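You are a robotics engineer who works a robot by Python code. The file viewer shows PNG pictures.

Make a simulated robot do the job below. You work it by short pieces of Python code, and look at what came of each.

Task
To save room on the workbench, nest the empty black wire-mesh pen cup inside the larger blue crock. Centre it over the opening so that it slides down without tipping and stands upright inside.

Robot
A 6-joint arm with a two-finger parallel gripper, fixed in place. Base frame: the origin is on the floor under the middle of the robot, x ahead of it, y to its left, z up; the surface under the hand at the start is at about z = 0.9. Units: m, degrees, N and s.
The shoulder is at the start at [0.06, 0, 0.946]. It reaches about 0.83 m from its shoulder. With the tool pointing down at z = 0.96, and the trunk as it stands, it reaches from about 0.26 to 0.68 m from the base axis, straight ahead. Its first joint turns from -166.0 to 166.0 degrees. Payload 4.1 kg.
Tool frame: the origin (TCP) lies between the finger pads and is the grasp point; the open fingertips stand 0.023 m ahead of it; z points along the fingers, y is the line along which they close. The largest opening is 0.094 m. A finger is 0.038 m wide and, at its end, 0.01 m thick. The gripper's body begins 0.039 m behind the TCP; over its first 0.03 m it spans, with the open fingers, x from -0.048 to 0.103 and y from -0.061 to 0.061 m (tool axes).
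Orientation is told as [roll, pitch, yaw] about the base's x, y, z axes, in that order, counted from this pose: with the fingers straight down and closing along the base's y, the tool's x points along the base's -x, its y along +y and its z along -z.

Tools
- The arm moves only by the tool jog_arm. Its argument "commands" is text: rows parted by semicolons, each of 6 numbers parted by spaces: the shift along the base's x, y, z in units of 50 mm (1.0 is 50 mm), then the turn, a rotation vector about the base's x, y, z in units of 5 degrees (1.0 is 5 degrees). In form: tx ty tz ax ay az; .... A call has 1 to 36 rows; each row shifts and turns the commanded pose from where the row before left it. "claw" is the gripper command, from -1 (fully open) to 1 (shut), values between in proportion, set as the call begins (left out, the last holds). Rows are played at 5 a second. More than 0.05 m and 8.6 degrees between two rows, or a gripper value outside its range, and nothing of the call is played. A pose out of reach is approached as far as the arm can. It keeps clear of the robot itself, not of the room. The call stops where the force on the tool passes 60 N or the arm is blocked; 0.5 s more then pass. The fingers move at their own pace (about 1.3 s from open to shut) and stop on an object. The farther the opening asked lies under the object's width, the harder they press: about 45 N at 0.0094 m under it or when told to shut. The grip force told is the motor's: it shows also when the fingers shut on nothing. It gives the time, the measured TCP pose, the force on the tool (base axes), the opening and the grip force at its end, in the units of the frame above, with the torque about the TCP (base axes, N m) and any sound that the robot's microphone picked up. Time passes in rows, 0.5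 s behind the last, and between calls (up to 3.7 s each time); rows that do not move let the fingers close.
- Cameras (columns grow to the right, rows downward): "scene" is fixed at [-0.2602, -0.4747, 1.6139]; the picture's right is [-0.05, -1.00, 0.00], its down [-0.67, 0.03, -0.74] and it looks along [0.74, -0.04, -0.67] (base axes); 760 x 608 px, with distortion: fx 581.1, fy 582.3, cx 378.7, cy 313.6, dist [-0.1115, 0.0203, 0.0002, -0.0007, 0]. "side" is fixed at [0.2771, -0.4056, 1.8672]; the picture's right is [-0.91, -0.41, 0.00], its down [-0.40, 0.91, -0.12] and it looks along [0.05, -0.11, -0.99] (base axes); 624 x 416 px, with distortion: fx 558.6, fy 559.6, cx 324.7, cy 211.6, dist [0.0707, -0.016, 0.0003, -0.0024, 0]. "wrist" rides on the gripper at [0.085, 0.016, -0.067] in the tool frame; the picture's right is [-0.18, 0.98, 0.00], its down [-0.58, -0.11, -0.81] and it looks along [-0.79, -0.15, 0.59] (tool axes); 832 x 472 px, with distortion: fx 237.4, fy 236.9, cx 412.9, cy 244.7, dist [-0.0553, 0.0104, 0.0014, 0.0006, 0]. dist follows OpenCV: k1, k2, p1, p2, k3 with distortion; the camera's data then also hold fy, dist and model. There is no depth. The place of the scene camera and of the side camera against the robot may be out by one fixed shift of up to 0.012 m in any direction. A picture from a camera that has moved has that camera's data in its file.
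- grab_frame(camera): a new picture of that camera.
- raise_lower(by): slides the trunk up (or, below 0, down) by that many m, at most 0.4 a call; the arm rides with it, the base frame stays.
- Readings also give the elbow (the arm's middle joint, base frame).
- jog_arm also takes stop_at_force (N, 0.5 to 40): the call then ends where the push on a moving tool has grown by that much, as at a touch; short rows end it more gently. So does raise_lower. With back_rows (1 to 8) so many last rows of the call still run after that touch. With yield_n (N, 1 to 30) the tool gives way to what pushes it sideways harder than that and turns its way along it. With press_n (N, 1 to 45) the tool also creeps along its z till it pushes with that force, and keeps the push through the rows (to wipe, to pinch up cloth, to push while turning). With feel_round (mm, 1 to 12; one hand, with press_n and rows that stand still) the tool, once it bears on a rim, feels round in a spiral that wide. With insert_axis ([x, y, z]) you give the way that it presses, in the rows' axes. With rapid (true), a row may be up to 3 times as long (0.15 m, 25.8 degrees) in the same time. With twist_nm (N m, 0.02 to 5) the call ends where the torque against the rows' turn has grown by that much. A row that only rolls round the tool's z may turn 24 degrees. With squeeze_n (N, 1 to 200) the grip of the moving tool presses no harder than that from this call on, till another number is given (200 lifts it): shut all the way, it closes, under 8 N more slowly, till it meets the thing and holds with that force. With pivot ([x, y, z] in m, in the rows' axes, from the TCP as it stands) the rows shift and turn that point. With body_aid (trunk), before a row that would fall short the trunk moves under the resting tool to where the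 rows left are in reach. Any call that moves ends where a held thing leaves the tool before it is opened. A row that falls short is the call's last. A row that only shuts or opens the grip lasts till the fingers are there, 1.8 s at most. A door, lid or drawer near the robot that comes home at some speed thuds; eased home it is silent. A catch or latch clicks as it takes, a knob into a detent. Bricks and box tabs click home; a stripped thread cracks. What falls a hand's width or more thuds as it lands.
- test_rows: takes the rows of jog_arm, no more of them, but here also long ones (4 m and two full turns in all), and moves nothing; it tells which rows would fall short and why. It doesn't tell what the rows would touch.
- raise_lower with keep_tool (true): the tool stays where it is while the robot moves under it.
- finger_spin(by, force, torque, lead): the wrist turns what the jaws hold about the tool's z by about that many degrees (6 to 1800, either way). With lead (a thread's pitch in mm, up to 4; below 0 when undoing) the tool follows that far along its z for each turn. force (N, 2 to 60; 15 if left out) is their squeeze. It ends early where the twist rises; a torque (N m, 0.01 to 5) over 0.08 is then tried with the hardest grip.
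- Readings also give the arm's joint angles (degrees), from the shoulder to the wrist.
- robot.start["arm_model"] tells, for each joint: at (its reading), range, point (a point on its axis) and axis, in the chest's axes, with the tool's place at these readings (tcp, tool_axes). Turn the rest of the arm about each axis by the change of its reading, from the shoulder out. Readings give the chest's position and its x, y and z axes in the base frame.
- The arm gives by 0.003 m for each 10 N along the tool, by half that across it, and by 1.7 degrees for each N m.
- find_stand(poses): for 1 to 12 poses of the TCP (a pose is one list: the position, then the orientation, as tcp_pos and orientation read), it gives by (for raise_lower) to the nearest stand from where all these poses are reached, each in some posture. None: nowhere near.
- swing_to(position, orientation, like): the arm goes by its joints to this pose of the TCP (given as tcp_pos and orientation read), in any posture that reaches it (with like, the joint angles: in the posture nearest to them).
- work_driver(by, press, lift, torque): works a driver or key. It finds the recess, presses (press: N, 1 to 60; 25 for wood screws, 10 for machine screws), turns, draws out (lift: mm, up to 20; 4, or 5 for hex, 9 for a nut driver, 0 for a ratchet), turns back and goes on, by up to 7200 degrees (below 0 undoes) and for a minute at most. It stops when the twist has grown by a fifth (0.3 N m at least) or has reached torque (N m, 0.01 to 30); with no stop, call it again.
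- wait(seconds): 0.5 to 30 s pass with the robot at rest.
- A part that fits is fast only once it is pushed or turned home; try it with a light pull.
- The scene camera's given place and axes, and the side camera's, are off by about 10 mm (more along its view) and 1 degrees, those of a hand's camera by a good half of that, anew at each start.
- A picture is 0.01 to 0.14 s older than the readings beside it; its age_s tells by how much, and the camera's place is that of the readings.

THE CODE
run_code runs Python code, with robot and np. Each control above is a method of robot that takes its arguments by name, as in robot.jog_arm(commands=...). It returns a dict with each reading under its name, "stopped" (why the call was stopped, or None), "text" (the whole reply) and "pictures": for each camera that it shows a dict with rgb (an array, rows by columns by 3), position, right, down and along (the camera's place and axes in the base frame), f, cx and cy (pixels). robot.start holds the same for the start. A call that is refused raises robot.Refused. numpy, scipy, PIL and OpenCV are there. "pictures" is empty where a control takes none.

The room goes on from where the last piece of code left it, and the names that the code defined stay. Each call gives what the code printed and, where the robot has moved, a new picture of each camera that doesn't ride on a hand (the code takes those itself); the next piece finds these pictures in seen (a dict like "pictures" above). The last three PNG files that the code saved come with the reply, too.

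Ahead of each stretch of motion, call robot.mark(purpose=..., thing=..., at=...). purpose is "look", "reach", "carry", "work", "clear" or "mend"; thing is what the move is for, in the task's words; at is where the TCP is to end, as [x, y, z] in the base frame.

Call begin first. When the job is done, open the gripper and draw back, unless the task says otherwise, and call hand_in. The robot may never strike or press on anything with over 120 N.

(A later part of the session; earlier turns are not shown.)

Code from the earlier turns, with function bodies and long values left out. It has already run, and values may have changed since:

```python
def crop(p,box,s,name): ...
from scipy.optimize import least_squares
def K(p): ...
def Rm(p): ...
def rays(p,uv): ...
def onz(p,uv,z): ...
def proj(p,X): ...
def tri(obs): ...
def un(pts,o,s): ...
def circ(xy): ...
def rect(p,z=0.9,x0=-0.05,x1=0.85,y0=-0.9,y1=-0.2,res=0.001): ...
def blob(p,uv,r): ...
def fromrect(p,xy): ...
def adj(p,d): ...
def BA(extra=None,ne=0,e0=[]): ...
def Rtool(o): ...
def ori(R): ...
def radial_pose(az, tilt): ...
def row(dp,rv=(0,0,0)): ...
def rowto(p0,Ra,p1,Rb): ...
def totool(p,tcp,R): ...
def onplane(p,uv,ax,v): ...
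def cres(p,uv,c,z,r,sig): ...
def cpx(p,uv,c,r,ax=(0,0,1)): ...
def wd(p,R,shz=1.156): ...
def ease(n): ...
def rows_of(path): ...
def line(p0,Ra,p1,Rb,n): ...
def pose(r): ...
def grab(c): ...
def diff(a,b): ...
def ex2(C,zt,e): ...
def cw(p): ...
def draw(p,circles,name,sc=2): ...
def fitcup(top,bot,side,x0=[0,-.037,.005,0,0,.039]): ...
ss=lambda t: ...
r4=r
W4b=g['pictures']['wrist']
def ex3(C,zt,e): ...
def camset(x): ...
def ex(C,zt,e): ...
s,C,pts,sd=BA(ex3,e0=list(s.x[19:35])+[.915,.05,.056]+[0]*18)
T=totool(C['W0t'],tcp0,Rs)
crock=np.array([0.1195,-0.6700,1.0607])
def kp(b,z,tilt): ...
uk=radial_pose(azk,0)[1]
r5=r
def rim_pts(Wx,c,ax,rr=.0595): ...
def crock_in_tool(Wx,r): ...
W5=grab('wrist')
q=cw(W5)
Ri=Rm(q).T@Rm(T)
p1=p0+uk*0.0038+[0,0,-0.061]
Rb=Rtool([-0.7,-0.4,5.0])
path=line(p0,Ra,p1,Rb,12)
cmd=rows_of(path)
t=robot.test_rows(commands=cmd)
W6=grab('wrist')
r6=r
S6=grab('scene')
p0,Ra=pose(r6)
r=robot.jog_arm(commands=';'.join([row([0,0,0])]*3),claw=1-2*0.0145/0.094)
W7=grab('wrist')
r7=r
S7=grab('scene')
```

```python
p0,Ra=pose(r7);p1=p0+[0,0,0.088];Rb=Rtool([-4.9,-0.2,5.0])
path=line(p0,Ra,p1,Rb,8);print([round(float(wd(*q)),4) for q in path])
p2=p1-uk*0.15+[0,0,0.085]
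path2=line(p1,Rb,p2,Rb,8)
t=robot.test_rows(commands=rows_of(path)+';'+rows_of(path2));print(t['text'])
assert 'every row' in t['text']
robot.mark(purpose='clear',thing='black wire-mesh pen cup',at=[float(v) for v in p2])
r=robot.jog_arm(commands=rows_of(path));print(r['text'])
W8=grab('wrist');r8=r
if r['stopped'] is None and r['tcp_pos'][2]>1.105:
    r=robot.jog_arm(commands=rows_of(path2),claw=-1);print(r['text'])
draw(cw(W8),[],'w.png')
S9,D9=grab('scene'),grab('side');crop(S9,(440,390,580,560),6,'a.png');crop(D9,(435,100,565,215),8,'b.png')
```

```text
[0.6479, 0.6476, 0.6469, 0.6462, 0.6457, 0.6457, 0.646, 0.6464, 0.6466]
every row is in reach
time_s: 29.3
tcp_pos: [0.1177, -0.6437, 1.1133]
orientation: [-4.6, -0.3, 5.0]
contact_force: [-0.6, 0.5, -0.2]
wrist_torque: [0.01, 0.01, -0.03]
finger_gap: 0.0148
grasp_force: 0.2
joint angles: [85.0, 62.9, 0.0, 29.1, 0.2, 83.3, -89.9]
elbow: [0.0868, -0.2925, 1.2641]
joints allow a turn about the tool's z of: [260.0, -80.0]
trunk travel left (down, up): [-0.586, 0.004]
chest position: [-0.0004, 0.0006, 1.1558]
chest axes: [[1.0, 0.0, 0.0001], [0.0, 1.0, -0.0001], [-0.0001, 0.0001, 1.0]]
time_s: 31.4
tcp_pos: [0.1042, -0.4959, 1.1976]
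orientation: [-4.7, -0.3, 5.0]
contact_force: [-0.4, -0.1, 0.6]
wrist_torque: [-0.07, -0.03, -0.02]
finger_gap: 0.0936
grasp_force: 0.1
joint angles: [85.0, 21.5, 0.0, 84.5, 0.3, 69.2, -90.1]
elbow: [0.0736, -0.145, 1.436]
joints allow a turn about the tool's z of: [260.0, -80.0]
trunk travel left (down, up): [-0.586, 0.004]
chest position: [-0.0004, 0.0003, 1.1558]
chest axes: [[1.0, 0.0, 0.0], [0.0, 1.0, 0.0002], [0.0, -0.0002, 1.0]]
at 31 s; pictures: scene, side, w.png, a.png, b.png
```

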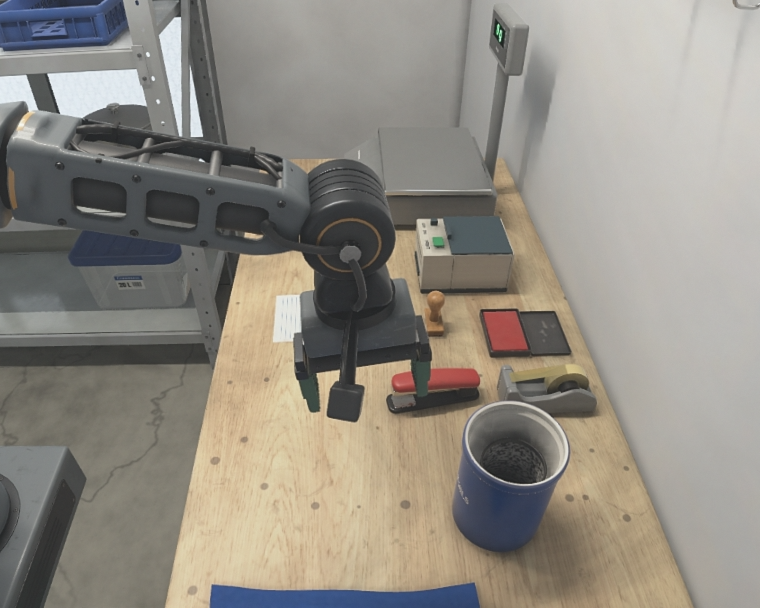

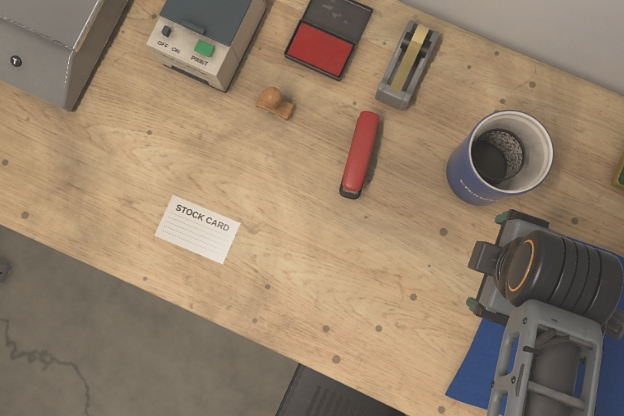

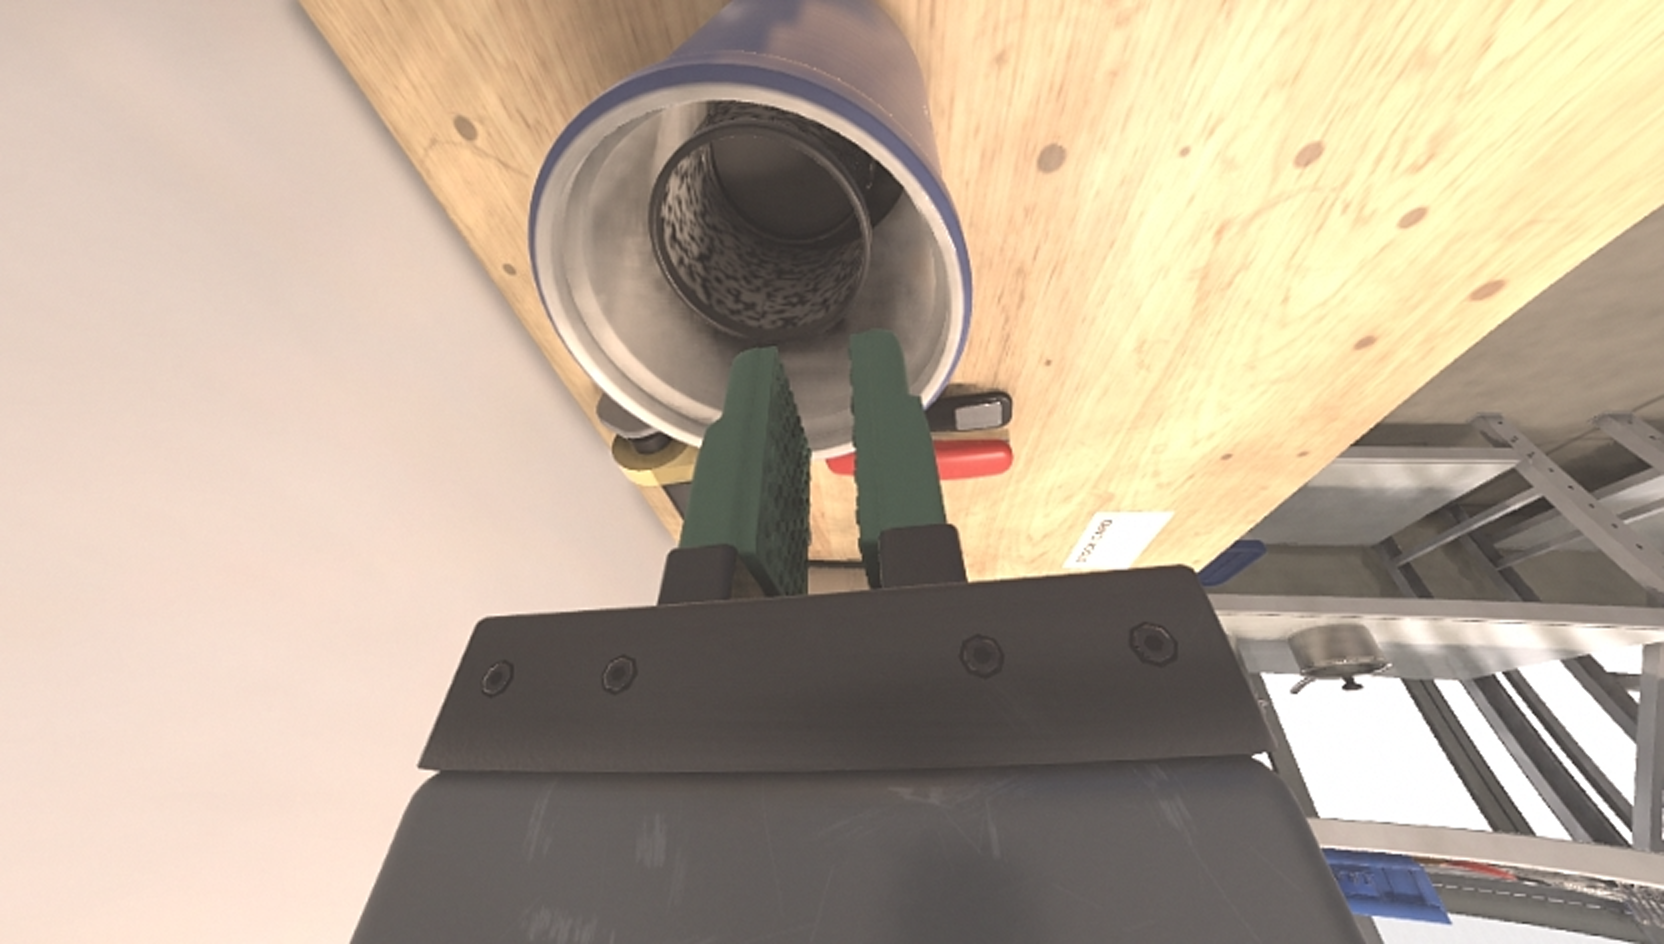

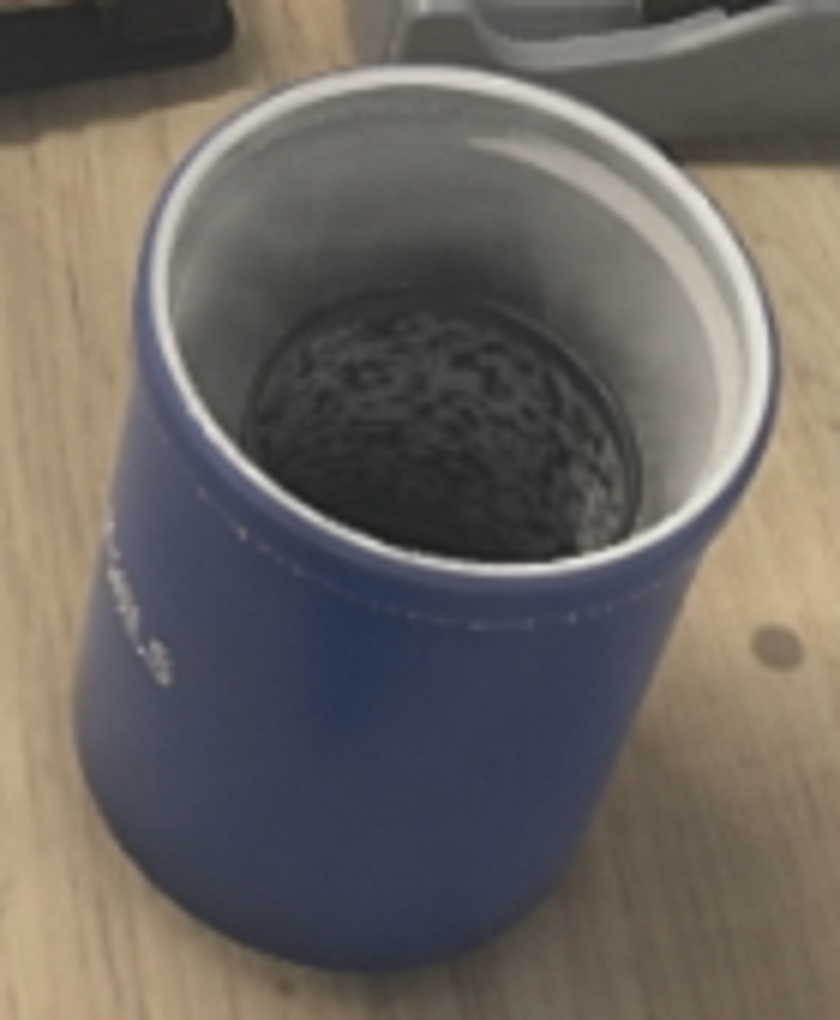

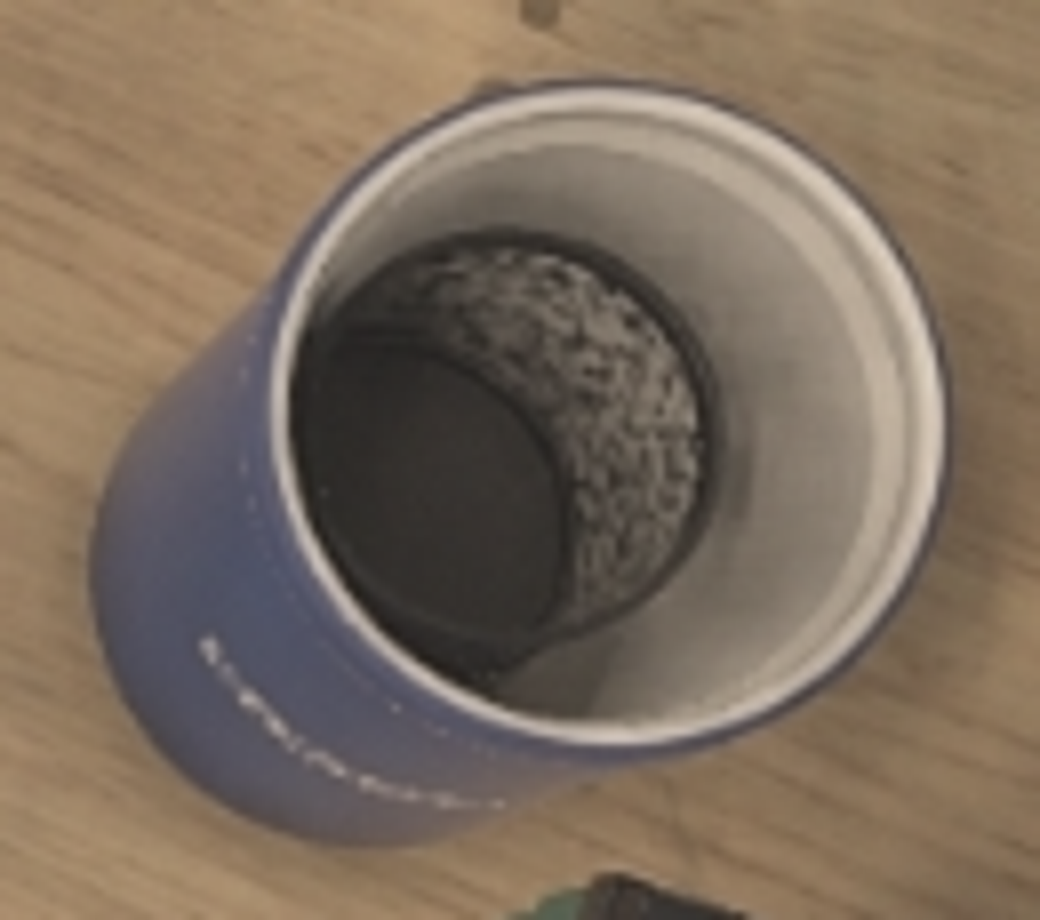

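```python
fD=un([(505,238),(620,275),(690,360),(706,440),(680,545),(600,618),(500,640),(400,268),(340,325)],(435,100),8)
fS_=un([(255,420),(290,335),(400,294),(520,322),(600,395),(634,480),(622,530)],(440,390),6)
fW=un([(655,215),(680,150),(750,127),(820,160),(867,240),(845,310),(775,340),(700,305)],(0,0),2)
bD=un([(400,343),(470,365),(530,420),(565,500),(562,590)],(435,100),8)
q=least_squares(lambda x:np.r_[cpx(C['D'],fD,x,.0392),cpx(C['S'],fS_,x,.0392),cpx(cw(W8),fW,x,.0392)],[.12,-.678,1.007],x_scale=.01)
b=least_squares(lambda x:cpx(C['D'],bD,[*x,q.x[2]-.089],.0385),[.12,-.678],x_scale=.01)
print('rim',q.x,'base',b.x,'base z',q.x[2]-.094,'tilt deg',np.degrees(np.linalg.norm(q.x[:2]-b.x)/.089),'off centre',np.linalg.norm(q.x[:2]-crock[:2]))
print(diff(D9,grab('side')))
```

```text
rim [ 0.1223 -0.6781  1.0029] base [ 0.1221 -0.6788] base z 0.9089242130125478 tilt deg 0.45419740978156253 off centre 0.008597418294769076
0
at 31 s; pictures: none, as the robot has not moved
```

Request:
hand_in()

```text
Handed in.
```

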